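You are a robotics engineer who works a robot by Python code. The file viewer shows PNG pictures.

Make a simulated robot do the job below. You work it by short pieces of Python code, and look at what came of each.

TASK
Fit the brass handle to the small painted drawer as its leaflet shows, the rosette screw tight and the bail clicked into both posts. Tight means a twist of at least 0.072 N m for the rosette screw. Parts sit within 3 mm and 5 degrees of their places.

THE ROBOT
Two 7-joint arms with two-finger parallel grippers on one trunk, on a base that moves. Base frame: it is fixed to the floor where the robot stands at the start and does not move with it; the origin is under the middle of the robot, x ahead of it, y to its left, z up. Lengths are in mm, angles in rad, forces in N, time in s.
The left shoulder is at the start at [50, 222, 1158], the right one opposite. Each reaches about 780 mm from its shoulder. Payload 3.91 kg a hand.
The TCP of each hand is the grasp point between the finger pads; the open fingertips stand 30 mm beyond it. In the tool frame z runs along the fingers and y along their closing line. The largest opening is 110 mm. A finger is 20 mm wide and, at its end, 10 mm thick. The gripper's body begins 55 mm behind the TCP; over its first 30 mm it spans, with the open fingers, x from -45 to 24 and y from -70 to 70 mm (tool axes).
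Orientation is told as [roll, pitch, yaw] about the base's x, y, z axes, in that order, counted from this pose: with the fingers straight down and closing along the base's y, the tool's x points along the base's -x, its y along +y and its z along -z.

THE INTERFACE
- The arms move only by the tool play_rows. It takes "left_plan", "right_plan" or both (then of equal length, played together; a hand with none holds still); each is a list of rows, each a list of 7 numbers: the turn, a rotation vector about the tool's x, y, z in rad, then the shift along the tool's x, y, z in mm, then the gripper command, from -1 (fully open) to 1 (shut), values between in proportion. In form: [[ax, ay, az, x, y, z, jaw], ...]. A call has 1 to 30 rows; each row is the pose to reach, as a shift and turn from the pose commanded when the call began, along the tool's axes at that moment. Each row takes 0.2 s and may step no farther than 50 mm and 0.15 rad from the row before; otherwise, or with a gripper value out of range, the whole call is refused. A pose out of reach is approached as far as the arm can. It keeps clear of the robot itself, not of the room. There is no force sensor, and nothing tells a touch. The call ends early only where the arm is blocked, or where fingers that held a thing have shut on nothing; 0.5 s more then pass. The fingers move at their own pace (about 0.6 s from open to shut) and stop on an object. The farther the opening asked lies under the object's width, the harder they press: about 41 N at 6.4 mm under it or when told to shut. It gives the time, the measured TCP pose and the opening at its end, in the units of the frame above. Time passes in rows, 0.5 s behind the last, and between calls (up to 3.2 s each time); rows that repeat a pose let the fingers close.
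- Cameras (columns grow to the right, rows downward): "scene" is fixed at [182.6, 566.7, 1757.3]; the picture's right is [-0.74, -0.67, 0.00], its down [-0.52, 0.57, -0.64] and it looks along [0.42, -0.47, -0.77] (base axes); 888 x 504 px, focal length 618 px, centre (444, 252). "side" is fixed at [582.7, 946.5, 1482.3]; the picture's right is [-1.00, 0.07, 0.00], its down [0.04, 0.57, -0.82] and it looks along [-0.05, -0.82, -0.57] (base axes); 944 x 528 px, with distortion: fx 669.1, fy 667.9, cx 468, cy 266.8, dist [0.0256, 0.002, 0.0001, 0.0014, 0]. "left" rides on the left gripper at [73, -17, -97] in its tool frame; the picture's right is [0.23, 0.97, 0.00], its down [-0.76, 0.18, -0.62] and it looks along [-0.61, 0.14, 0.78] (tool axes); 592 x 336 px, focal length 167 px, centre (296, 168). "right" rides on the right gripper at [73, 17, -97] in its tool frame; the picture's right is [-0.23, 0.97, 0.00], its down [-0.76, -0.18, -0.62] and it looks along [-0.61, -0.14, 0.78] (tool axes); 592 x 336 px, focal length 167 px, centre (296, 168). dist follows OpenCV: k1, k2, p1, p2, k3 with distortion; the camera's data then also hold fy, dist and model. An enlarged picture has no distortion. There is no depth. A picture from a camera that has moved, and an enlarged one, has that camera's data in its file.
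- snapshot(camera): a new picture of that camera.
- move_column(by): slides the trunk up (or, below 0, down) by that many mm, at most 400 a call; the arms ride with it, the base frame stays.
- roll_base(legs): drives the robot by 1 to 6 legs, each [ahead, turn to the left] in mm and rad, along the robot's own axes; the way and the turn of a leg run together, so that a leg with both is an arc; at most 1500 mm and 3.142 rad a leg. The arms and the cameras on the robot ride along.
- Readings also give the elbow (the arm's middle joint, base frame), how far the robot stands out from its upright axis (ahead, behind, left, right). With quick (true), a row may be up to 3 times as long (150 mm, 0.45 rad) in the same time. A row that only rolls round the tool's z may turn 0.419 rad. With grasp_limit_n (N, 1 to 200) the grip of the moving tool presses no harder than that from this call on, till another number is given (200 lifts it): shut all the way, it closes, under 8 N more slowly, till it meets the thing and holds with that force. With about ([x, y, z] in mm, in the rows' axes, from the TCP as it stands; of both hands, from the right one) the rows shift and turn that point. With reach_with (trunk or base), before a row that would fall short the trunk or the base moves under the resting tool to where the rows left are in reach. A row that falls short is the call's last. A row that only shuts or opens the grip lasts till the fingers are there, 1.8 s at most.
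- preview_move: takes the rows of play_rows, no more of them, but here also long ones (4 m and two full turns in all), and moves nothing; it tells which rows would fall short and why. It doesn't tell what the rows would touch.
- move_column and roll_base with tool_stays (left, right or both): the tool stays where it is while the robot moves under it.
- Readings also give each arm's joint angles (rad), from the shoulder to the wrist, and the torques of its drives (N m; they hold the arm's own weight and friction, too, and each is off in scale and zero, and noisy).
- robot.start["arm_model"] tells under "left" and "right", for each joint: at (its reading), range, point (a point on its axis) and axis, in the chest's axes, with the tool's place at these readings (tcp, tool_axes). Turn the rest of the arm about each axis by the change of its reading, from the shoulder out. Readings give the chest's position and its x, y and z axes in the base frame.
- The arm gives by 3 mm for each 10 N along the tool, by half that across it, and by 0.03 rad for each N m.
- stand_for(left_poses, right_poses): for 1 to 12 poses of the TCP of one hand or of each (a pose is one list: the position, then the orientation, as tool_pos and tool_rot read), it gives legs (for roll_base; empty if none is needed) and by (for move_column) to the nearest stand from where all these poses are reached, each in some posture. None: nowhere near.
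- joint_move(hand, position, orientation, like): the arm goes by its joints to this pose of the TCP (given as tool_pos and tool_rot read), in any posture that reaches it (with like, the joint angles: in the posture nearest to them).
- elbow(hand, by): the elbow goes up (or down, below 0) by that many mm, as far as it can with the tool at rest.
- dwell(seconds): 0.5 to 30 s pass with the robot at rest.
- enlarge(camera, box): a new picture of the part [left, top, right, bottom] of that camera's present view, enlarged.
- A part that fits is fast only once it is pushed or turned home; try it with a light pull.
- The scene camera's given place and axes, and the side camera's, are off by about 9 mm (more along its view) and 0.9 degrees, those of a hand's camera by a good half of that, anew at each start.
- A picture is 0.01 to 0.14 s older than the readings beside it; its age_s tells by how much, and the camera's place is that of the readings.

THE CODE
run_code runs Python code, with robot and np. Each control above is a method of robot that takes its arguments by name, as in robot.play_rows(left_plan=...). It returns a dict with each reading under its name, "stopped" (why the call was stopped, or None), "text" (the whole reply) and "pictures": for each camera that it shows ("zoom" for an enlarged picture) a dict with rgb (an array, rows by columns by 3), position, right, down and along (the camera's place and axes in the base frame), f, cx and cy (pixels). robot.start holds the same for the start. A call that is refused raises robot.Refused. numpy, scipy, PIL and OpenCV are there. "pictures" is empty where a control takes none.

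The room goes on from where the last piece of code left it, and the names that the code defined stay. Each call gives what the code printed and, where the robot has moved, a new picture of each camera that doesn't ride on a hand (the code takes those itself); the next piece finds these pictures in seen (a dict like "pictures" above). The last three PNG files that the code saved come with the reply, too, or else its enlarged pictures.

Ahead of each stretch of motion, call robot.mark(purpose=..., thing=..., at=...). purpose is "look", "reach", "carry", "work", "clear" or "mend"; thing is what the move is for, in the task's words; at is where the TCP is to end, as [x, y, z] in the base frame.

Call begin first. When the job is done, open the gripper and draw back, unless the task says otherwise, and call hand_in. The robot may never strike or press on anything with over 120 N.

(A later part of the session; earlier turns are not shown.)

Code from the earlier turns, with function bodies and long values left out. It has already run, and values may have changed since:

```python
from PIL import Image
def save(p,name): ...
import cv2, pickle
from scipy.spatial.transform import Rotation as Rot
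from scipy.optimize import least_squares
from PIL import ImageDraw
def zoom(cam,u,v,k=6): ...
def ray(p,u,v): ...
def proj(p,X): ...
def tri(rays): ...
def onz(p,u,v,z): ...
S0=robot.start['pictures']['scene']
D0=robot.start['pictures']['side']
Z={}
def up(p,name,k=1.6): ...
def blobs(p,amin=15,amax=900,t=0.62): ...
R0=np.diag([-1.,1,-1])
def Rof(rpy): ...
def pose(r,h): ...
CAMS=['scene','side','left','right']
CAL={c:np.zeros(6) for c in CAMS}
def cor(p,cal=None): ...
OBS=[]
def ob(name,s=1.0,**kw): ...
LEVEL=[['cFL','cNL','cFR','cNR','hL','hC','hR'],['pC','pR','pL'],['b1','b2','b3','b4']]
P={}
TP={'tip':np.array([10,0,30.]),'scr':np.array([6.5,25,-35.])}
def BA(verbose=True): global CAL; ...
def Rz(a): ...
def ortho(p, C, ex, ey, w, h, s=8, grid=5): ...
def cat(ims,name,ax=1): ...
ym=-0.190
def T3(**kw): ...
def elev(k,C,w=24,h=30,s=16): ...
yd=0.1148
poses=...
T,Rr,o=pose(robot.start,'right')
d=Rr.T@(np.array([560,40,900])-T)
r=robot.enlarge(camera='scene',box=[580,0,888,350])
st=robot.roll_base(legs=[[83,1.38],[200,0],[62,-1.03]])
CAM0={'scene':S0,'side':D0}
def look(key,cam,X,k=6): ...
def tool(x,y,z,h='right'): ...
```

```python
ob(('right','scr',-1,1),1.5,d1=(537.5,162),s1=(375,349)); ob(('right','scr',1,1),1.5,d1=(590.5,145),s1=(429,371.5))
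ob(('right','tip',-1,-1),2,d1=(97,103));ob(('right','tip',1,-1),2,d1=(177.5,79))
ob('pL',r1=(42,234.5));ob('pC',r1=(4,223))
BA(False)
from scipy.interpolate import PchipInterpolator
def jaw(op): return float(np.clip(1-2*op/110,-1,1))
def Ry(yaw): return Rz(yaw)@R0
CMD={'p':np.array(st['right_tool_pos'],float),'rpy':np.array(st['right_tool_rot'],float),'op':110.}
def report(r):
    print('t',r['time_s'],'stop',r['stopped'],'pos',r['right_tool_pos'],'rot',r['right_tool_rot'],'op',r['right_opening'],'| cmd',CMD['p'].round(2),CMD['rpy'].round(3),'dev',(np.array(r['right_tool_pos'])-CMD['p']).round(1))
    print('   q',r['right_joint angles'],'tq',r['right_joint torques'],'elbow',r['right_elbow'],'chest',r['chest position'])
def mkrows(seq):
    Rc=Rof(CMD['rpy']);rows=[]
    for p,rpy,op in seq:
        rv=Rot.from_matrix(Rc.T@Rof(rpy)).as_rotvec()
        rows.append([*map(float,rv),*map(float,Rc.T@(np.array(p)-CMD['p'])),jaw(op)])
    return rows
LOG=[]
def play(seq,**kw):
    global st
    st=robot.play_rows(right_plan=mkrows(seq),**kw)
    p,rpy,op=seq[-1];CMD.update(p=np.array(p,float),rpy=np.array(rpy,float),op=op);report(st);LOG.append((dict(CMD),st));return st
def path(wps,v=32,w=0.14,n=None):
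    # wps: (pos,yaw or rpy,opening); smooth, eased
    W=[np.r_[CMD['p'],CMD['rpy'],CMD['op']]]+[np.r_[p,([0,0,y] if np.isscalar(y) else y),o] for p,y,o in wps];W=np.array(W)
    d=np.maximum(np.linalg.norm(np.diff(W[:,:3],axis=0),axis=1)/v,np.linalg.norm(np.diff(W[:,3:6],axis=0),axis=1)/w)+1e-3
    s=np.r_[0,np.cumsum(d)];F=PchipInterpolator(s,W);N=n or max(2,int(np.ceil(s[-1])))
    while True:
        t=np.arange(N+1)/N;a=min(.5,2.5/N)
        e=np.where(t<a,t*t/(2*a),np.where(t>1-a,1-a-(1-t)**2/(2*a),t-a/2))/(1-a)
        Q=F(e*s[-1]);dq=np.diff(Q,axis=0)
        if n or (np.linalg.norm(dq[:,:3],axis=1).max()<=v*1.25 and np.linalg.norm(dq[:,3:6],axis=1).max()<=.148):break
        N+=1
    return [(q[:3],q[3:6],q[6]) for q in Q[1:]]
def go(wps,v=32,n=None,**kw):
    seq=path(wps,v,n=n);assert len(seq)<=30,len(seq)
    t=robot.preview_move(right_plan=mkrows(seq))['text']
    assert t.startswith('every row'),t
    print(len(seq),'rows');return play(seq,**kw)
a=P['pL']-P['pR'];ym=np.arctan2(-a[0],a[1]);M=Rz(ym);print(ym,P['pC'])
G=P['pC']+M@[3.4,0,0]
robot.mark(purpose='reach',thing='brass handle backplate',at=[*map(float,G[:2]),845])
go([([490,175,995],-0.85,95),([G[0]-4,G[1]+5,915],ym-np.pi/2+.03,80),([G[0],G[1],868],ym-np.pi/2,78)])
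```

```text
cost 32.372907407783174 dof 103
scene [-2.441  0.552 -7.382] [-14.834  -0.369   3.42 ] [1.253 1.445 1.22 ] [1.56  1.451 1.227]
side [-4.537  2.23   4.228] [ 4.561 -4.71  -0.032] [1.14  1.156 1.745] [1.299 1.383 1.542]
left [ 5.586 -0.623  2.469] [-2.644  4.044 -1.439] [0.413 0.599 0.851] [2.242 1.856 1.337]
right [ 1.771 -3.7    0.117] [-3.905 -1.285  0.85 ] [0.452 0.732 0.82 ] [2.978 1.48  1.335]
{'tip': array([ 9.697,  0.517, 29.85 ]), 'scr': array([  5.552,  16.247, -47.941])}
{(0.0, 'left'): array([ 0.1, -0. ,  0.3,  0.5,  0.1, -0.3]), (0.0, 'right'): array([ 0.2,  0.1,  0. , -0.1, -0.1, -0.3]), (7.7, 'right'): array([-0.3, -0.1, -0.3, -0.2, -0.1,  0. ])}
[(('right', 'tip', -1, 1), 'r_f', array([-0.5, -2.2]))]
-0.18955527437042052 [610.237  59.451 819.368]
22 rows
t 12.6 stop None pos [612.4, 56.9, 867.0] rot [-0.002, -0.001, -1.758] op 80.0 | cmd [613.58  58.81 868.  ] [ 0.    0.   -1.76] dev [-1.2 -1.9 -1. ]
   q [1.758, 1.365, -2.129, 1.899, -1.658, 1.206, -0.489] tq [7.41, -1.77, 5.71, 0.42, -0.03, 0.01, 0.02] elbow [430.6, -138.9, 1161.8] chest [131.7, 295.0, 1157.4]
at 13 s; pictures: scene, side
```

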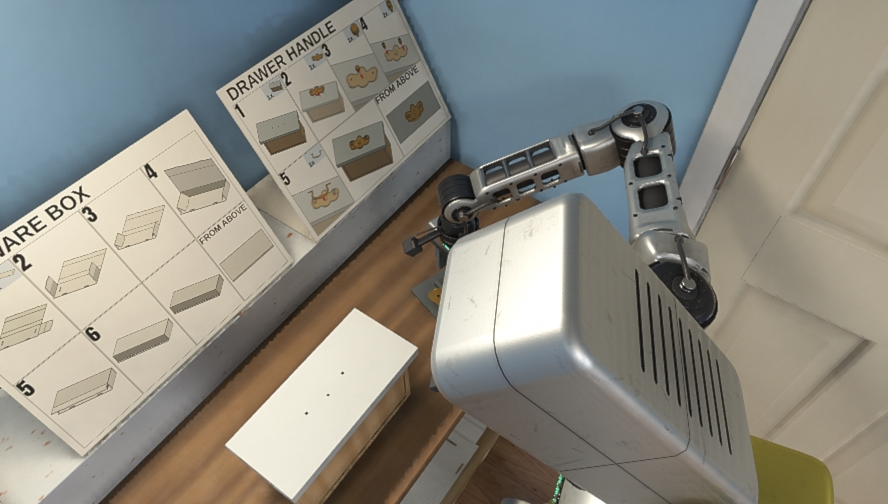

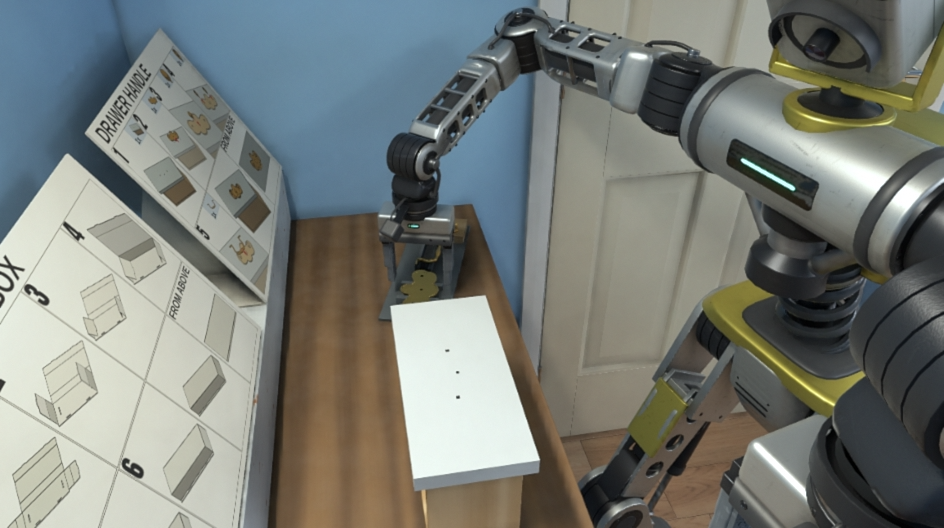

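```python
save(look('d2','side',tool(0,0,25)),'a.png')
look('r2','right',P['pC']+[0,0,10],2);up(Z['r2'],'b.png',2)
look('r2b','right',P['pC']+M@[0,15,0],4);up(Z['r2b'],'c.png',2)
print(blobs(Z['r2'],20));print(blobs(Z['r2b'],40))
print([proj(cor(Z['r2']),P[n]) for n in('pL','pC','pR')])
```

```text
[(282.1, 65.8, 165, 15, 16), (225.6, 108.6, 98, 20, 9), (291.0, 151.6, 76, 10, 9), (246.4, 183.4, 54, 11, 9), (319.1, 210.8, 64, 10, 8), (441.1, 272.3, 33, 5, 11), (318.7, 280.1, 28, 6, 10), (3.9, 291.5, 72, 10, 12), (534.5, 312.7, 583, 36, 26), (101.2, 323.5, 747, 67, 20), (156.8, 318.5, 21, 4, 8), (400.1, 327.7, 401, 30, 19)]
[(284.2, 43.7, 671, 30, 32), (301.9, 215.3, 310, 21, 19), (213.4, 277.7, 216, 24, 18), (358.0, 331.2, 182, 21, 11)]
[array([287.767,  73.32 ]), array([295.724, 157.432]), array([322.952, 215.645])]
at 13 s; pictures: a.png, b.png, c.png
```

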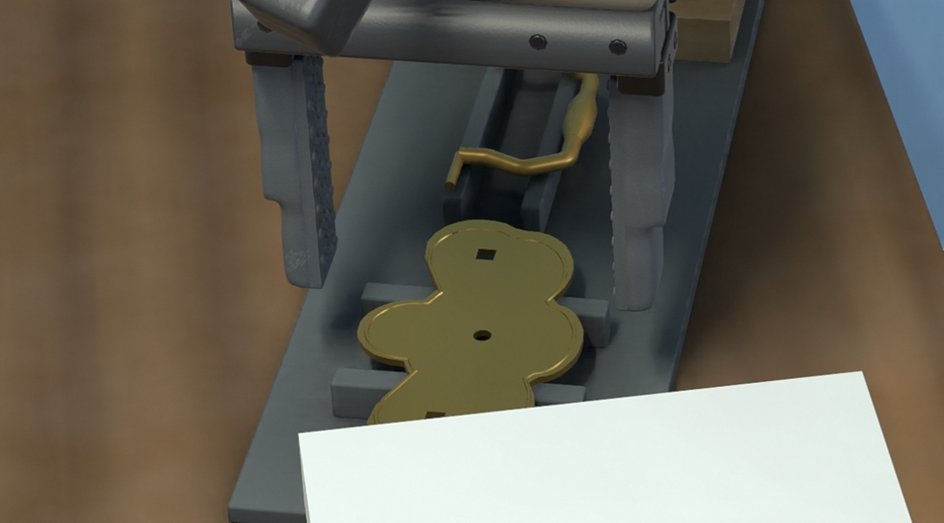

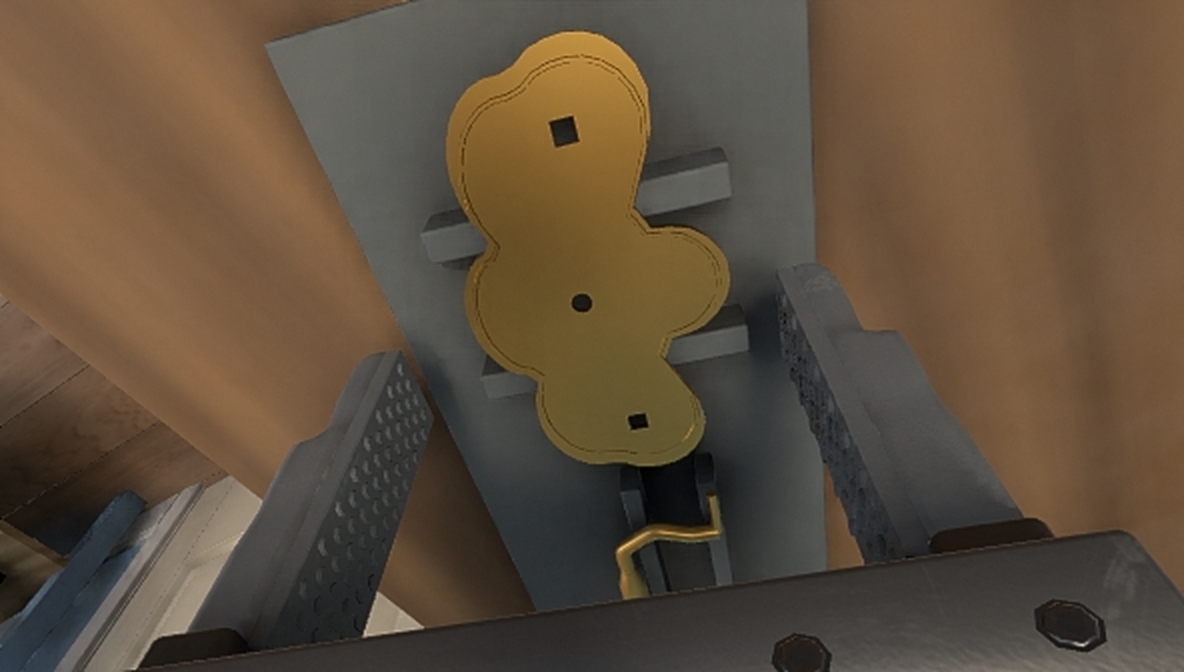

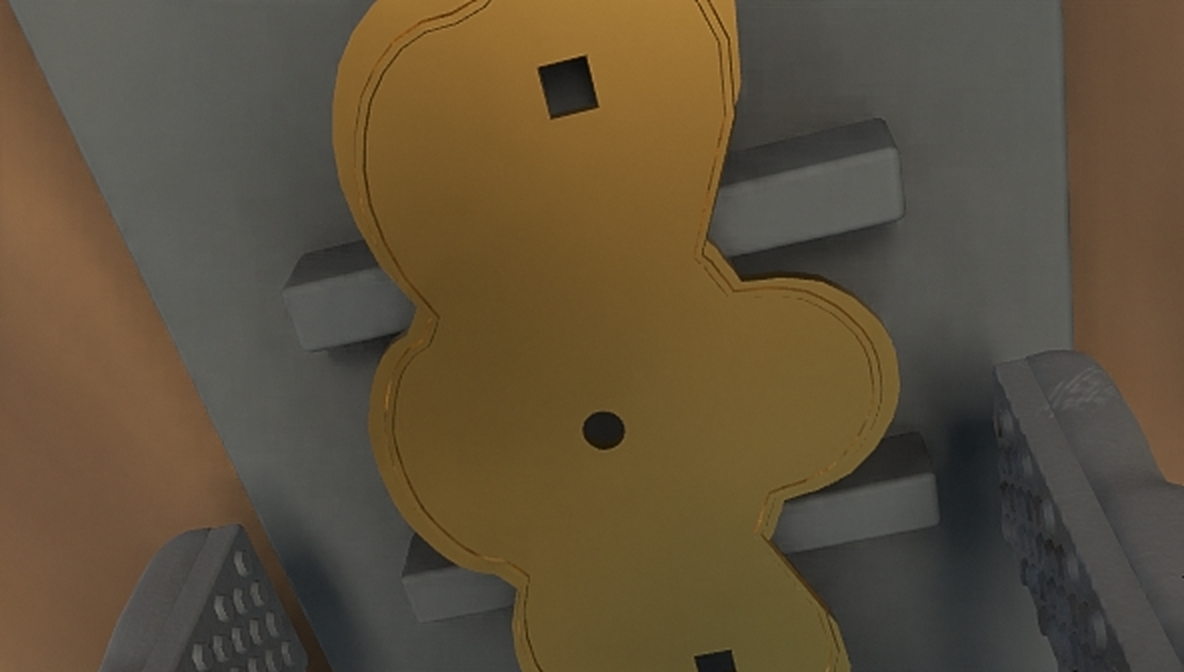

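```python
Z['r2s1']=zoom('right',185,245,6);Z['r2s2']=zoom('right',380,220,6)
Z['r2s1']['st']=Z['r2s2']['st']=st
cat([Z['r2s1']['rgb'],Z['r2s2']['rgb']],'a.png')
def crop(k,u,v,r=30,s=6):
    im=Image.fromarray(Z[k]['rgb']).crop((int(u)-r,int(v)-r,int(u)+r,int(v)+r)).resize((2*r*s,2*r*s),Image.BICUBIC)
    a=np.array(im).astype(float);lo,hi=np.percentile(a,.5),np.percentile(a,99.8);im=Image.fromarray(np.clip((a-lo)/(hi-lo)*255,0,255).astype('u1'))
    d=ImageDraw.Draw(im,'RGBA')
    for x in range(int(u)-r,int(u)+r):
        if x%10==0:d.line([((x-int(u)+r)*s,0),((x-int(u)+r)*s,2*r*s)],fill=(0,255,255,60));d.text(((x-int(u)+r)*s+2,0),str(x),fill=(255,255,0,255))
    for y in range(int(v)-r,int(v)+r):
        if y%10==0:d.line([(0,(y-int(v)+r)*s),(2*r*s,(y-int(v)+r)*s)],fill=(0,255,255,60));d.text((0,(y-int(v)+r)*s),str(y),fill=(255,255,0,255))
    return np.array(im)
cat([crop('d2',*c) for c in[(262,30),(538,42),(618,46)]],'b.png');cat([crop('d2',*c,r=40) for c in[(315,262),(635,285)]],'c.png')
```

```text
at 13 s; pictures: a.png, b.png, c.png
```

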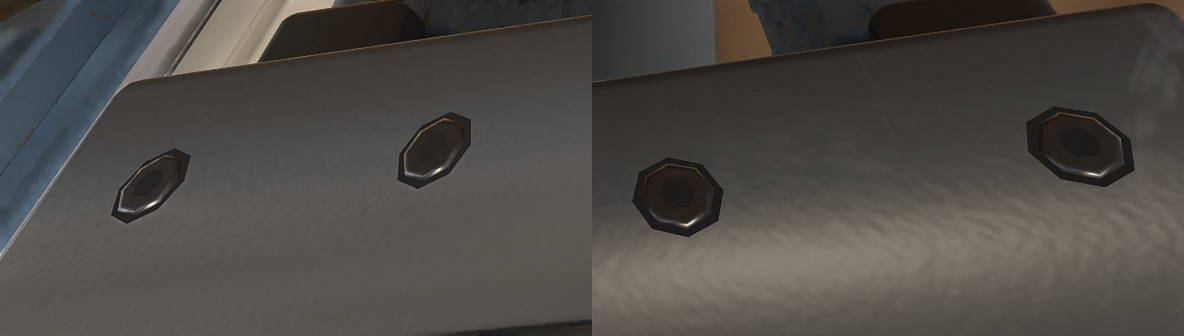

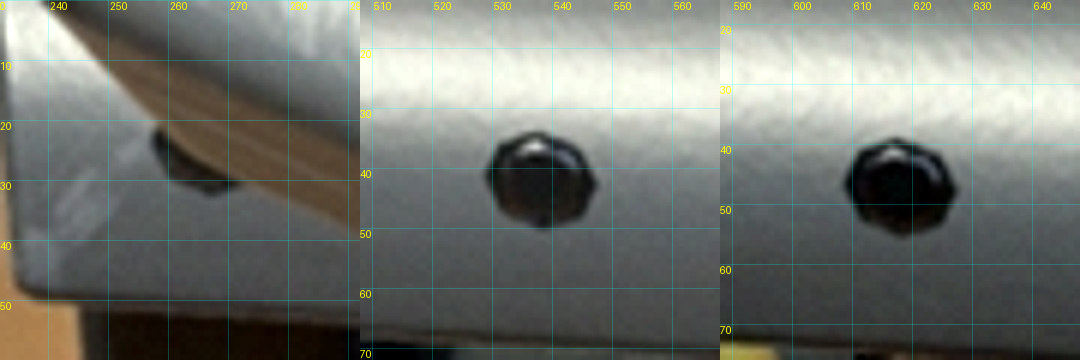

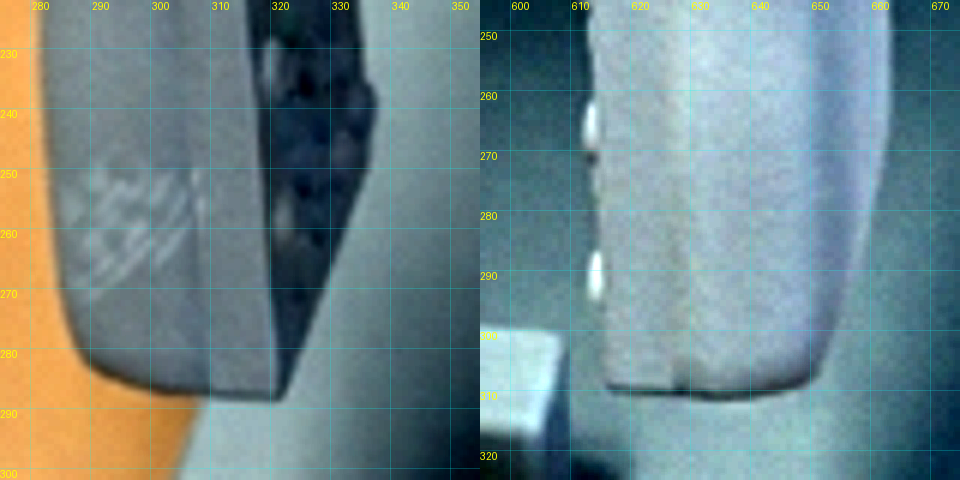

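```python
SIG=np.array([.5,.5,.5,.0015,.0015,.0015]);ERR={}
def BA(show=()):
    global CAL
    names=sorted({o[0] for o in OBS if isinstance(o[0],str)})
    for n in names:
        if n not in P:
            rs=[ray(cor(Z[k]),*uv) for m,k,uv,s in OBS if m==n]
            P[n]=tri(rs)[0] if len(rs)>1 else rs[0][0]+rs[0][1]*150
    sts=sorted({(Z[k]['st']['time_s'],Z[k]['cam']) for n,k,uv,s in OBS if Z[k]['cam'] in('left','right')}|{(Z[k]['st']['time_s'],n[0]) for n,k,uv,s in OBS if not isinstance(n,str)})
    tk=list(TP)
    x0=np.concatenate([CAL[c] for c in CAMS]+[P[n] for n in names]+[TP[t] for t in tk]+[ERR.get(s,np.zeros(6)) for s in sts])
    def un(x):
        cal={c:x[6*i:6*i+6] for i,c in enumerate(CAMS)};j=24
        p={n:x[j+3*i:j+3*i+3] for i,n in enumerate(names)};j+=3*len(names)
        t={n:x[j+3*i:j+3*i+3] for i,n in enumerate(tk)};j+=3*len(tk)
        e={n:x[j+6*i:j+6*i+6] for i,n in enumerate(sts)}
        return cal,p,t,e
    PS={(Z[k]['st']['time_s'],h):pose(Z[k]['st'],h) for n,k,uv,s in OBS for h in('left','right')}
    def f(x,det=False):
        cal,p,t,e=un(x);res=[];cc={};D=[]
        for n,k,uv,s in OBS:
            if k not in cc:
                q=cor(Z[k],cal)
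                if q['cam'] in('left','right'):
                    key=(q['st']['time_s'],q['cam']);ee=e[key];Re=Rot.from_rotvec(ee[3:]).as_matrix();T=PS[key][0]
                    q['position']=T+ee[:3]+Re@(q['position']-T)
                    for a in('right','down','along'):q[a]=Re@q[a]
                cc[k]=q
            if isinstance(n,str): X=p[n]
            else:
                key=(Z[k]['st']['time_s'],n[0]);T,R,o=PS[key];a=t[n[1]];ee=e[key]
                v=R@np.array([n[2]*a[0],n[3]*(a[1]+(o/2 if n[1] in('tip','scr') else 0)),a[2]])
                X=T+ee[:3]+v+np.cross(ee[3:],v)
            d=proj(cc[k],X)-uv;res+=list(d/s);D.append((n,k,d.round(1)))
        if det:return D
        for c in CAMS:
            k=1 if c in('scene','side') else .6
            res+=list(cal[c]/(k*np.array([5,5,8,.009,.009,.009])))
        for g in LEVEL:
            z=np.array([p[n][2] for n in g if n in p]);res+=list((z-z.mean())/.1)
        for ee in e.values(): res+=list(ee/SIG)
        res+=list((t['tip']-[10,0,30])/.5)+list((t['bi']-t['bo'])[[0,2]]/.05)
        a=p['cFL']-p['cNL'];b=p['cFR']-p['cNR'];c=p['cNL']-p['cNR'];res+=list((a-b)/.2)+[a@c/np.linalg.norm(c)/.2]
        return np.array(res)
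    s=least_squares(f,x0,x_scale='jac',max_nfev=6);CAL,p,t,e=un(s.x);P.update(p);TP.update(t);ERR.update(e)
    sd=un(np.sqrt(np.diag(np.linalg.pinv(s.jac.T@s.jac))))
    print('cost',2*s.cost,'dof',len(s.fun)-len(x0))
    for c in CAMS:print(c,CAL[c][:3],CAL[c][3:]*1000,sd[0][c][:3],sd[0][c][3:]*1000)
    for n in show:print(n,P[n].round(1),sd[1][n].round(1))
    print(TP)
    for k,v in e.items():print(k,(v*[1,1,1,1e3,1e3,1e3]).round(1))
    print([d for d in f(s.x,True) if np.abs(d[2]).max()>1.8])
TP['bi']=np.array([17,25,-62.]);TP['bo']=np.array([17,45,-62.])
ob(('right','bo',1,-1),1,r2s1=(151,186),d2=(618,47));ob(('right','bi',1,-1),1,r2s1=(434.5,150),d2=(538,42))
ob(('right','bi',1,1),1,r2s2=(86,197));ob(('right','bo',1,1),1,r2s2=(488.5,147),d2=(266.5,24.3))
ob(('left','bo',1,1),1.5,s_lf=(569,177));ob(('left','bi',1,1),1.5,s_lf=(656,90))
ob(('right','tip',1,1),1.5,d2=(321.5,289),r2=(389,135.5));ob(('right','tip',1,-1),1.5,d2=(616,310),r2=(200.5,175))
ob('pL',.6,r2b=(284.2,43.7));ob('pC',.6,r2b=(301.9,215.3));ob('pR',.5,r2=(319.1,210.8))
BA(['pL','pC','pR','hC','b1'])
for k in('r_f','r1','r2','r2b','r2s1'):
    T,R_,o=pose(Z[k]['st'],'right');print(k,R_.T@(Z[k]['position']-T),R_.T@Z[k]['along'])
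```

```text
cost 103.7503662681753 dof 131
scene [ 0.605 -0.681 -8.357] [-15.985  -4.243   4.213] [1.086 1.107 1.276] [1.089 1.161 1.208]
side [-5.15   2.221  2.625] [ 4.409 -4.516 -0.614] [1.145 1.081 1.503] [1.066 1.215 1.252]
left [ 5.439 -0.805  2.009] [-4.092  5.466 -2.421] [0.412 0.572 0.736] [2.242 1.879 1.469]
right [ 4.405 -1.85  -0.264] [-0.522 -4.13  -0.54 ] [0.134 0.41  0.567] [1.713 1.137 0.85 ]
pL [623.7  97.2 820.3] [0.4 0.4 0.8]
pC [610.7  61.1 820.3] [0.4 0.5 0.8]
pR [609.4  22.7 820.3] [0.5 0.5 0.8]
hC [566.  392.7 948.5] [0.4 0.4 0.7]
b1 [ 619.3 -173.9  822.6] [0.7 1.  0.9]
{'tip': array([ 9.829,  0.837, 29.959]), 'scr': array([  5.569,  15.99 , -47.636]), 'bi': array([ 24.367,  25.162, -64.434]), 'bo': array([ 24.367,  45.846, -64.445])}
(0.0, 'left') [0.3 0.  0.5 1.6 0.3 0.2]
(0.0, 'right') [ 0.5  0.3  0.   0.8 -0.9 -0.1]
(7.7, 'right') [-0.4  0.1 -0.4  0.  -0.2  0.4]
(12.6, 'right') [-0.4 -0.4 -0.2 -0.5 -0.3  0.1]
[(('right', 'tip', 1, -1), 'r_f', array([-5.7, -4.5])), (('right', 'tip', -1, -1), 'r_f', array([-4.4, -2.1])), (('right', 'tip', 1, 1), 'r_f', array([-6.9, -5. ])), (('right', 'tip', -1, 1), 'r_f', array([-6.2, -5.8])), (('right', 'tip', 1, 1), 'r2', array([-0.2,  2.1]))]
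r_f [ 72.32   17.828 -97.872] [-0.605 -0.141  0.784]
r1 [ 73.664  17.183 -96.709] [-0.608 -0.143  0.781]
r2 [ 75.228  15.97  -96.707] [-0.607 -0.141  0.782]
r2b [ 75.228  15.97  -96.707] [-0.607 -0.141  0.782]
r2s1 [ 75.228  15.97  -96.707] [-0.607 -0.141  0.782]
at 13 s; pictures: none, as the robot has not moved
```

```python
MNT={'right':np.array([73.2,17.1,-97.2]),'left':np.array([73.2,-17.1,-97.2])}
def axes_(s):
    r=np.array([-s*.227,.9739,0]);al=np.array([-.6065,-s*.1414,.7824]);al-=r*(al@r);al/=np.linalg.norm(al);r/=np.linalg.norm(r)
    return np.stack([r,np.cross(al,r),al],1)
MAX={'right':axes_(1),'left':axes_(-1)}
def pose(r,h):
    if h+'_best' in r: return (*r[h+'_best'],float(r[h+'_opening']))
    return np.array(r[h+'_tool_pos'],float),Rof(r[h+'_tool_rot']),float(r[h+'_opening'])
def tie(p):
    h=p['cam']
    if h not in MNT:return p
    s=p['st']
    if 'raw' not in p:p['raw']=(np.array(p['position']),np.stack([p['right'],p['down'],p['along']],1))
    if h+'_best' not in s:
        T,R_,o=pose(s,h);R2=Rot.from_matrix(p['raw'][1]@MAX[h].T).as_matrix()
        Rm=Rot.from_matrix(np.stack([R_,R2])).mean().as_matrix();T2=p['raw'][0]-Rm@MNT[h]
        s[h+'_best']=((T+T2)/2,Rm)
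    T,R_,o=pose(s,h);p['position']=T+R_@MNT[h];p['right'],p['down'],p['along']=(R_@MAX[h]).T
    return p
for k in Z:tie(Z[k])
def look(key,cam,X,k=6):
    if cam in CAM0: p=CAM0[cam]
    else:
        p=robot.snapshot(camera=cam)['pictures'][cam];p['cam']=cam;p['st']=st;tie(p)
    u,v=proj(cor(p),X)
    z=zoom(cam,u,v,k);z['st']=st;Z[key]=tie(z);return z
AM=robot.start['arm_model']['right']
def FK(q):
    Rm=np.eye(3);t=np.zeros(3)
    for i in range(7):
        r=Rot.from_rotvec(np.array(AM['axis'][i])/np.linalg.norm(AM['axis'][i])*(q[i]-AM['at'][i])).as_matrix();p=np.array(AM['point'][i])
        t=t+Rm@(p-r@p);Rm=Rm@r
    return Rm@AM['tcp']+t,Rm
CH=np.array([131.5,295.1,1157.5]);CHR=Rz(.3562)
def fkw(s): return CH+CHR@FK(s['right_joint angles'])[0]
BA(['pL','pC','pR','hC','b1'])
for s in(Z['r1']['st'],st):print(fkw(s),pose(s,'right')[0]+ERR[(s['time_s'],'right')][:3])
```

```text
cost 29.039325907286017 dof 131
scene [-0.846 -1.167 -7.035] [-16.76   -2.726   2.424] [1.083 1.107 1.275] [1.09  1.159 1.21 ]
side [-4.158  1.089  3.363] [ 3.162 -5.304 -1.528] [1.144 1.08  1.502] [1.067 1.215 1.253]
left [ 4.052 -0.433  1.278] [-3.247  6.454 -0.608] [0.412 0.571 0.735] [2.24  1.879 1.467]
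right [ 2.872 -3.069 -0.105] [-3.805 -1.491 -0.653] [0.134 0.409 0.567] [1.709 1.135 0.849]
pL [623.4  97.  819.8] [0.4 0.4 0.8]
pC [610.4  60.8 819.8] [0.4 0.5 0.8]
pR [609.3  22.3 819.7] [0.5 0.5 0.8]
hC [565.5 392.5 948.6] [0.4 0.4 0.7]
b1 [ 619.4 -174.6  821.6] [0.7 1.  0.9]
{'tip': array([ 9.723,  0.707, 29.943]), 'scr': array([  5.553,  16.194, -48.275]), 'bi': array([ 23.416,  25.138, -64.142]), 'bo': array([ 23.407,  45.831, -64.148])}
(0.0, 'left') [ 0.   0.4 -0.   0.6 -0.3  0.1]
(0.0, 'right') [ 0.4  0.2  0.   0.1 -0.1 -0.2]
(7.7, 'right') [-0.4 -0.2 -0.2  0.   0.2 -0.2]
(12.6, 'right') [-0.1 -0.4  0.2 -0.1 -0.1  0.1]
[(('right', 'tip', -1, 1), 'r_f', array([-0.5, -2.1]))]
[402.528 362.424 999.528] [ 402.545  362.818 1000.419]
[612.101  58.342 866.542] [611.912  57.601 866.929]
at 13 s; pictures: none, as the robot has not moved
```

```python
cat([np.concatenate([crop('d2',*c,r=40) for c in[(392,340),(482,335),(580,325)]],1),np.concatenate([crop('s_plate',*c,r=40) for c in[(362,298),(458,330),(420,340)]],1)],'a.png',0)
cat([crop('r2b',*c,r=40) for c in[(284,44),(302,215),(225,285)]],'b.png')
```

```text
at 13 s; pictures: a.png, b.png
```

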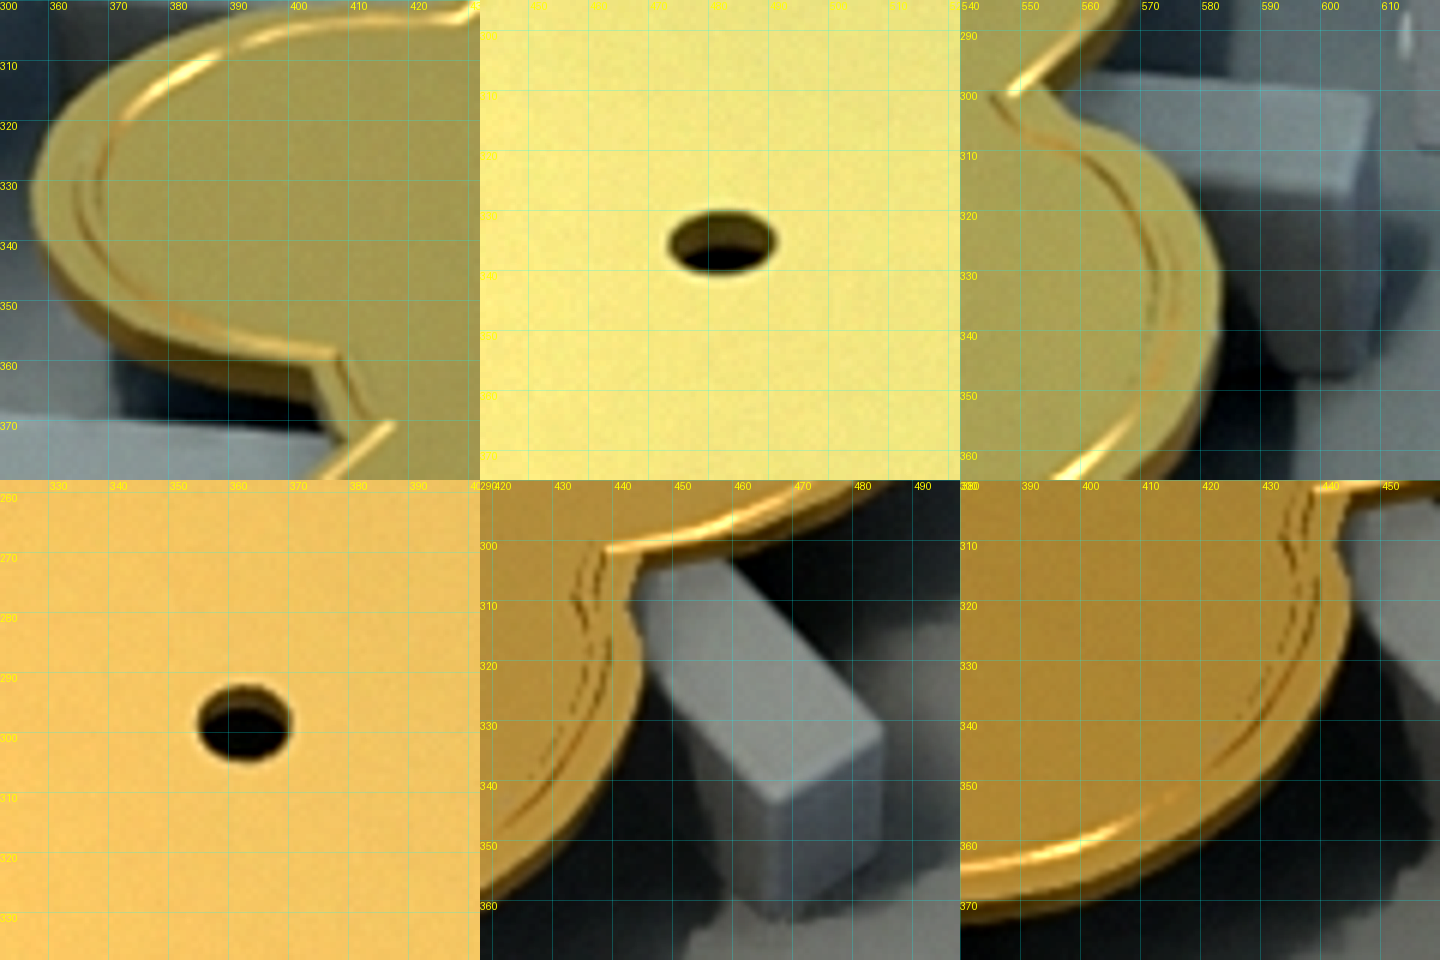

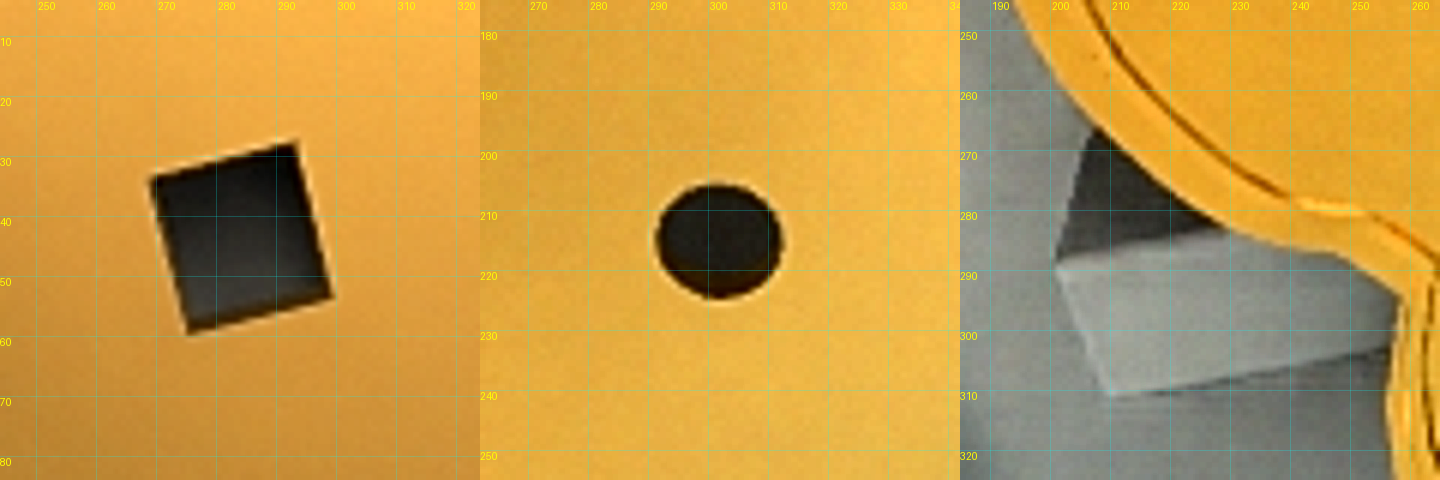

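```python
def best(s=None):
    s=s or st;T,R_,o=pose(s,'right');e=ERR.get((s['time_s'],'right'),np.zeros(6));return T+e[:3],Rot.from_rotvec(e[3:]).as_matrix()@R_
def rpy_(R_): return Rot.from_matrix(R_@R0).as_euler('xyz')
def hole(k,X=None,uv=None,r=None,t=.6):
    p=Z[k];q=cor(p)
    if uv is None: uv=proj(q,X)
    if r is None: r=int(5.5*q['f']/((np.array(X)-q['position'])@q['along']))
    u,v=int(uv[0]),int(uv[1]);u0,v0=max(u-r,0),max(v-r,0)
    g=p['rgb'][v0:v+r,u0:u+r].astype(float).mean(2);bg=np.median(g)
    n,lab,s,c=cv2.connectedComponentsWithStats((g<bg*t).astype('u1'))
    i=min(range(1,n),key=lambda i:np.hypot(c[i][0]+u0-uv[0],c[i][1]+v0-uv[1])+(1000 if s[i,4]<r*r/15 else 0))
    return (float(c[i][0]+u0+.5),float(c[i][1]+v0+.5))
def locate(obs):
    # hand pose from hand-camera sightings of fixed points, plus side-camera sightings of tool points, plus the readings
    T,R_,o=pose(st,'right')
    def f(e):
        Re=Rot.from_rotvec(e[3:]).as_matrix();res=list(e/SIG)
        for k,X,uv in obs:
            q=cor(Z[k])
            if q['cam']=='right':
                q['position']=T+e[:3]+Re@(q['position']-T)
                for a in('right','down','along'):q[a]=Re@q[a]
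                res+=list((proj(q,X)-uv)/.6)
            else: res+=list((proj(q,T+e[:3]+Re@R_@np.array(X))-uv)/.8)
        return np.array(res)
    s=least_squares(f,np.zeros(6),x_scale=SIG);ERR[(st['time_s'],'right')]=s.x;b=best();print('located',b[0],rpy_(b[1]),'cost',round(2*s.cost,1),'fk',fkw(st));return b
CMD['p']=best()[0]
G=P['pC']+M@[3.4,0,0]
go([([G[0],G[1],846.8],ym-np.pi/2,72)],v=8)
look('r3','right',P['pC']+M@[0,5,0],2.5);look('d3','side',tool(0,0,5))
o_=[('r3',P[n],hole('r3',P[n])) for n in('pL','pC','pR')];print(o_);locate(o_)
up(Z['r3'],'a.png');save(Z['d3'],'b.png')
def bs(kind,sy): a=TP[kind];return np.array([a[0],sy*a[1],a[2]])
def showscr(k,name,l=(('bi',-1),('bo',-1),('bo',1))):
    b=best();uv=[proj(cor(Z[k]),b[0]+b[1]@bs(*a)) for a in l];print(uv);cat([crop(k,*c,r=25) for c in uv],name)
showscr('d3','c.png')
```

```text
4 rows
t 13.8 stop None pos [614.6, 60.0, 847.4] rot [-0.003, -0.001, -1.758] op 73.0 | cmd [613.79  60.18 846.8 ] [ 0.    0.   -1.76] dev [ 0.8 -0.2  0.6]
   q [1.707, 1.33, -2.142, 1.864, -1.67, 1.145, -0.482] tq [7.09, -1.64, 5.34, -0.16, -0.07, -0.1, 0.0] elbow [437.7, -134.2, 1157.9] chest [131.7, 295.0, 1157.4]
[('r3', array([623.422,  97.033, 819.761]), (284.70529801324506, 64.94370860927152)), ('r3', array([610.447,  60.816, 819.762]), (298.05223880597015, 176.79850746268656)), ('r3', array([609.257,  22.341, 819.749]), (336.55309734513276, 251.9867256637168))]
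located [614.445  59.854 847.643] [-0.003 -0.002 -1.758] cost 3.5 fk [614.273  60.106 846.981]
[array([542.28 , 103.663]), array([621.448, 108.883]), array([273.319,  85.764])]
at 14 s; pictures: scene, side, a.png, b.png, c.png
```

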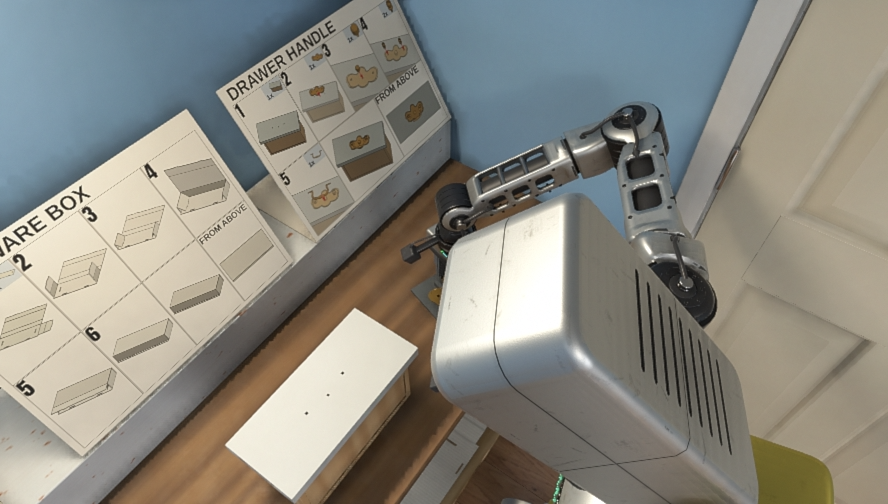

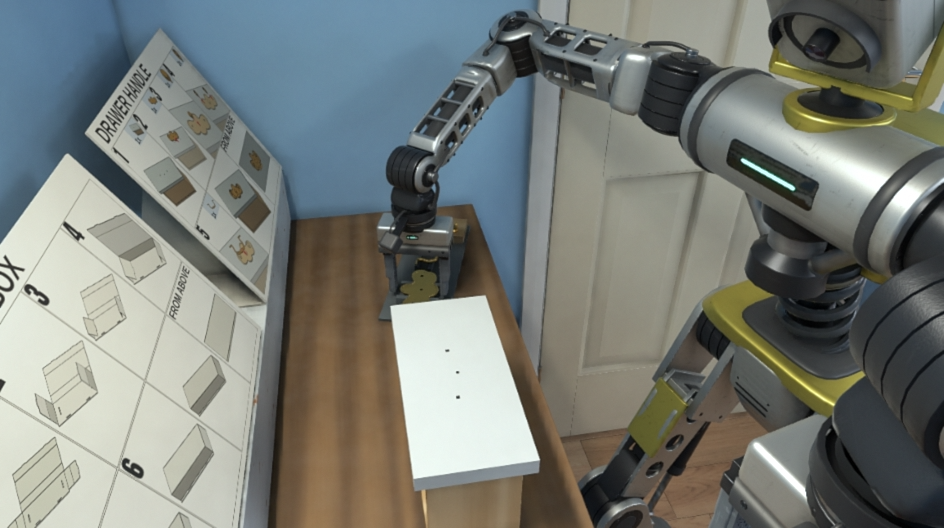

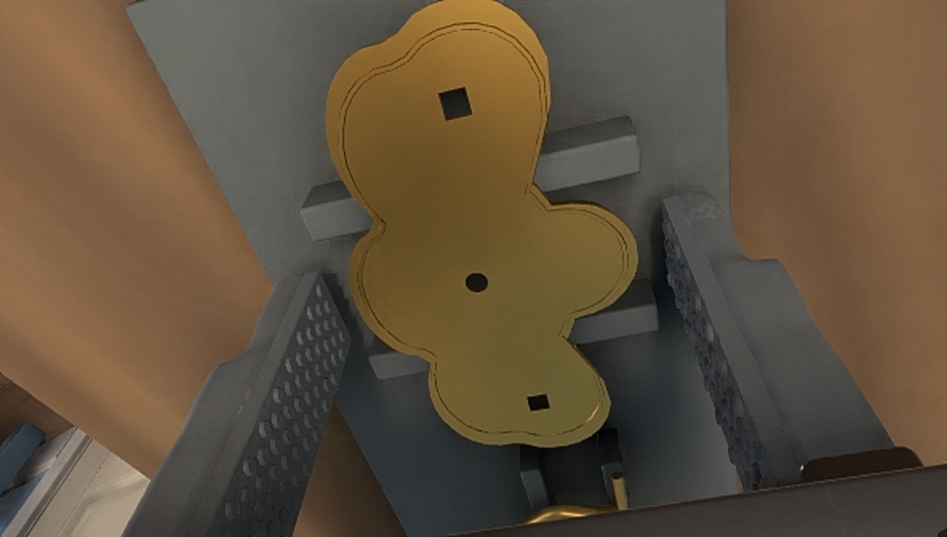

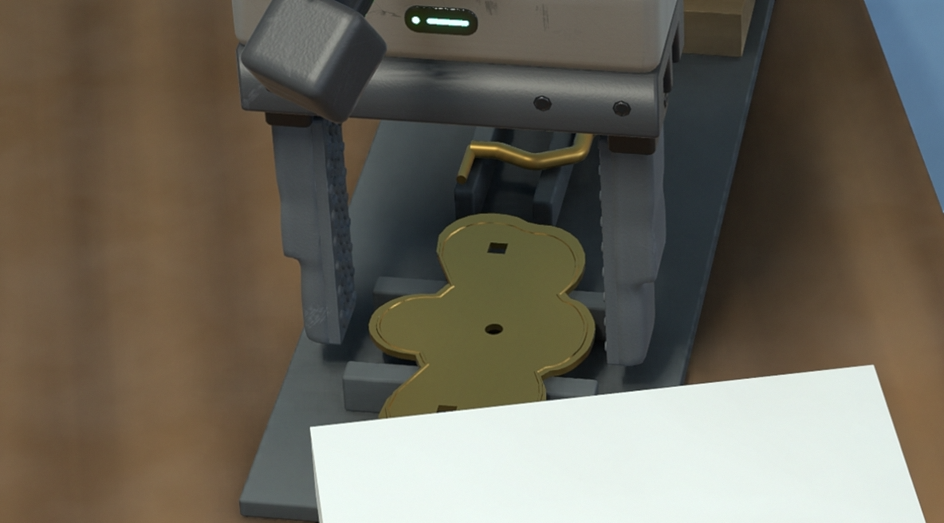

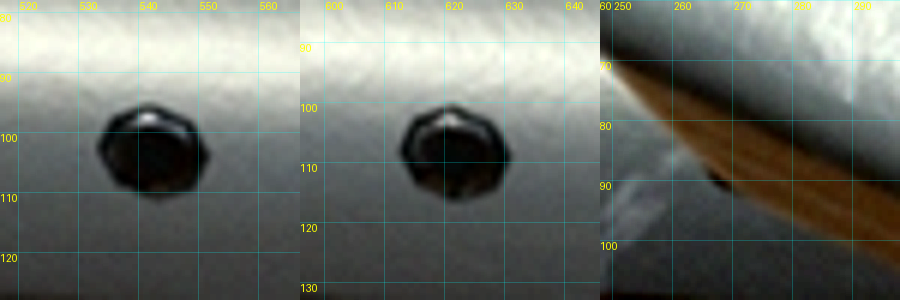

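```python
for n,(k,X,uv) in zip(('pL','pC','pR'),o_): ob(n,.5,r3=uv)
ob(('right','bi',1,-1),1,d3=(542.5,103.3));ob(('right','bo',1,-1),1,d3=(621.8,108.4))
CMD['p']=best()[0]
p=np.array([G[0],G[1],846.8]);rp=CMD['rpy'].copy()
play([(p,rp,66),(p,rp,0)],grasp_limit_n=16)
robot.mark(purpose='carry',thing='brass handle backplate',at=[569,393,979])
if 55<st['right_opening']<66: go([(p+[0,0,25],rp,0)],v=10)
look('r4','right',tool(5,0,27),2.5);look('d4','side',tool(0,0,5));up(Z['r4'],'a.png');save(Z['d4'],'b.png')
```

```text
t 14.9 stop None pos [614.5, 60.2, 847.0] rot [-0.002, -0.001, -1.758] op 61.3 | cmd [613.79  60.18 846.8 ] [ 0.    0.   -1.76] dev [0.7 0.  0.2]
   q [1.707, 1.33, -2.142, 1.868, -1.672, 1.145, -0.478] tq [6.98, -1.04, 5.33, -0.12, 0.01, 0.0, -0.05] elbow [437.7, -134.2, 1157.9] chest [131.7, 295.0, 1157.4]
4 rows
t 16.0 stop None pos [615.0, 61.3, 871.2] rot [-0.003, -0.001, -1.758] op 61.3 | cmd [613.79  60.18 871.8 ] [ 0.    0.   -1.76] dev [ 1.2  1.1 -0.6]
   q [1.751, 1.358, -2.105, 1.895, -1.649, 1.222, -0.487] tq [7.51, -1.79, 6.07, 0.17, 0.01, 0.04, -0.04] elbow [432.3, -137.2, 1161.5] chest [131.7, 295.0, 1157.4]
at 16 s; pictures: scene, side, a.png, b.png
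```

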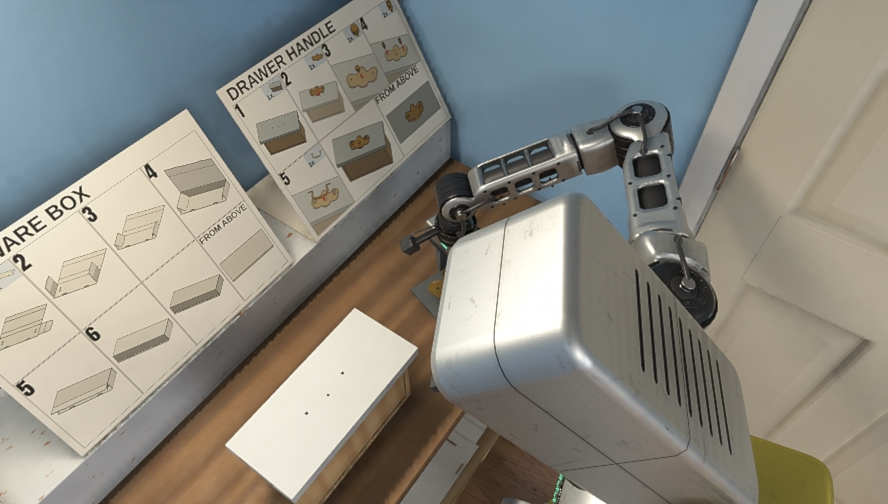

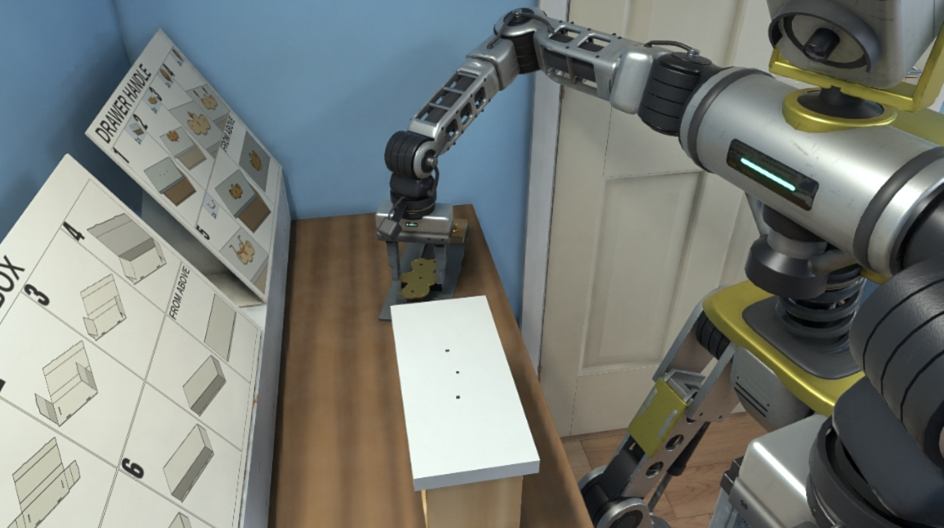

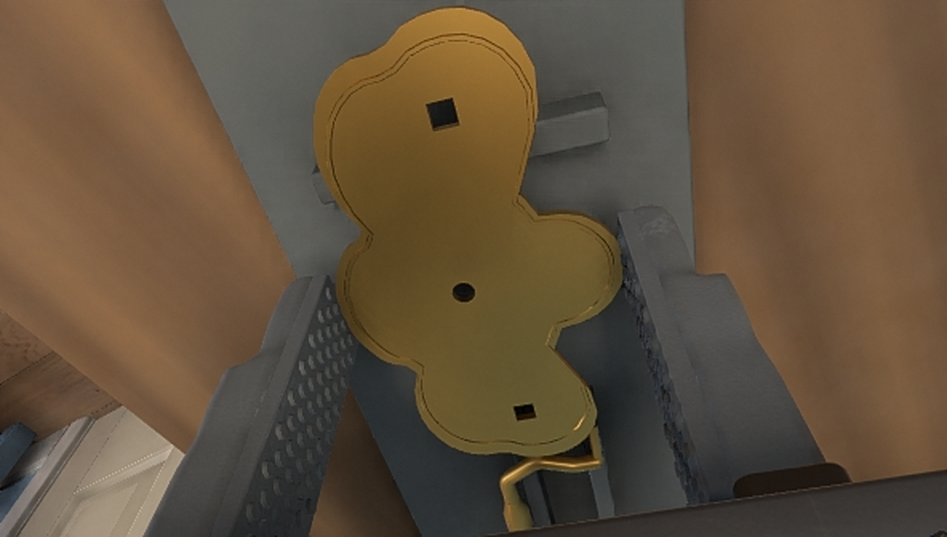

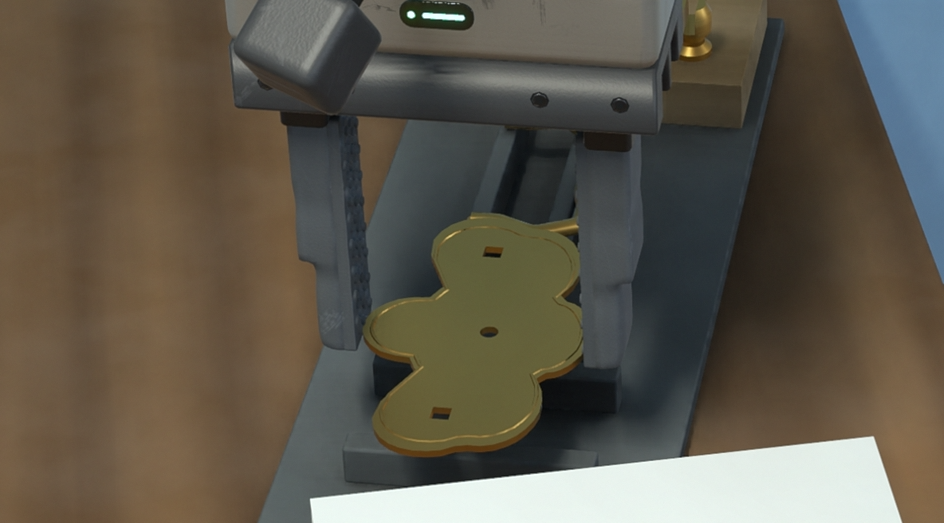

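```python
PL={'L':np.array([6,38.1,0]),'C':np.zeros(3),'R':np.array([6,-38.1,0])}
print([M.T@(P[n]-P['pC']) for n in('pL','pR')])
a=P['hL']-P['hR'];yd=np.arctan2(-a[0],a[1]);MD=Rz(yd);print(yd,[MD.T@(P[n]-P['hC']) for n in('hL','hR')])
def cq(k):
    q=cor(Z[k])
    if q['cam']=='right':
        e=ERR.get((q['st']['time_s'],'right'),np.zeros(6));Re=Rot.from_rotvec(e[3:]).as_matrix();T=pose(q['st'],'right')[0]
        q['position']=T+e[:3]+Re@(q['position']-T)
        for a in('right','down','along'):q[a]=Re@q[a]
    return q
def fitpart(obs,x0,sig=(5,5,5,.1,.1,.1)):
    Q={k:cq(k) for k,_,_ in obs}
    def f(x):
        R_=Rot.from_euler('xyz',x[3:]).as_matrix()
        return np.r_[np.concatenate([(proj(Q[k],x[:3]+R_@X)-uv)/.6 for k,X,uv in obs]),(x-x0)/np.array(sig)]
    s=least_squares(f,np.array(x0,float),x_scale=[1,1,1,.01,.01,.01]);print('part',s.x,'cost',round(2*s.cost,1));return s.x
x=fitpart([('r4',PL['L'],(442.5/1.6,113.5/1.6)),('r4',PL['C'],(464/1.6,292.5/1.6)),('r4',PL['R'],(524.5/1.6,412/1.6)),('d4',PL['L'],(441,413.5)),('d4',PL['C'],(489,332)),('d4',PL['R'],(493,252))],[*P['pC']+[0,0,25],0,0,ym])
b=best();inh=b[1].T@(x[:3]-b[0]);print('in hand',inh)
yaw=yd+(rpy_(b[1])[2]-x[5])-.002
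tg=P['hC']+[0,0,2+9]-Ry(yaw)@inh;print(tg,yaw)
go([([606,115,975],CMD['rpy'][2]+.05,0),([590,230,1015],yaw-.12,0),([tg[0]+2,tg[1]-20,1003],yaw,0),(tg-[.6,0,0],yaw,0)],v=26)
look('r5','right',tool(5,0,27),2.5);look('d5','side',tool(0,0,15));look('s5','scene',P['hC']);up(Z['r5'],'a.png');save(Z['d5'],'b.png');save(Z['s5'],'c.png')
```

```text
[array([ 5.919, 38.013, -0.002]), array([  6.081, -38.01 ,  -0.014])]
0.1160597399672931 [array([ 5.987, 37.927,  0.022]), array([  5.987, -37.976,   0.036])]
part [610.975  61.674 843.765   0.003   0.006  -0.188] cost 17.0
in hand [-0.411 -3.86  27.827]
[569.251 393.335 987.463] -1.4564685695155084
17 rows
t 17.6 stop stopped in row 6 (right hand): the held thing left the tool; the commanded pose is now the measured one pos [607.1, 108.4, 966.1] rot [0.001, -0.003, -1.723] op 41.8 | cmd [568.65 393.34 987.46] [ 0.     0.    -1.456] dev [  38.4 -284.9  -21.4]
   q [1.89, 1.295, -1.943, 1.995, -1.522, 1.484, -0.382] tq [7.72, -1.83, 5.89, -0.72, -0.11, -0.13, -0.05] elbow [443.9, -126.7, 1182.4] chest [131.8, 294.9, 1157.4]
at 19 s; pictures: scene, side, a.png, b.png, c.png
```

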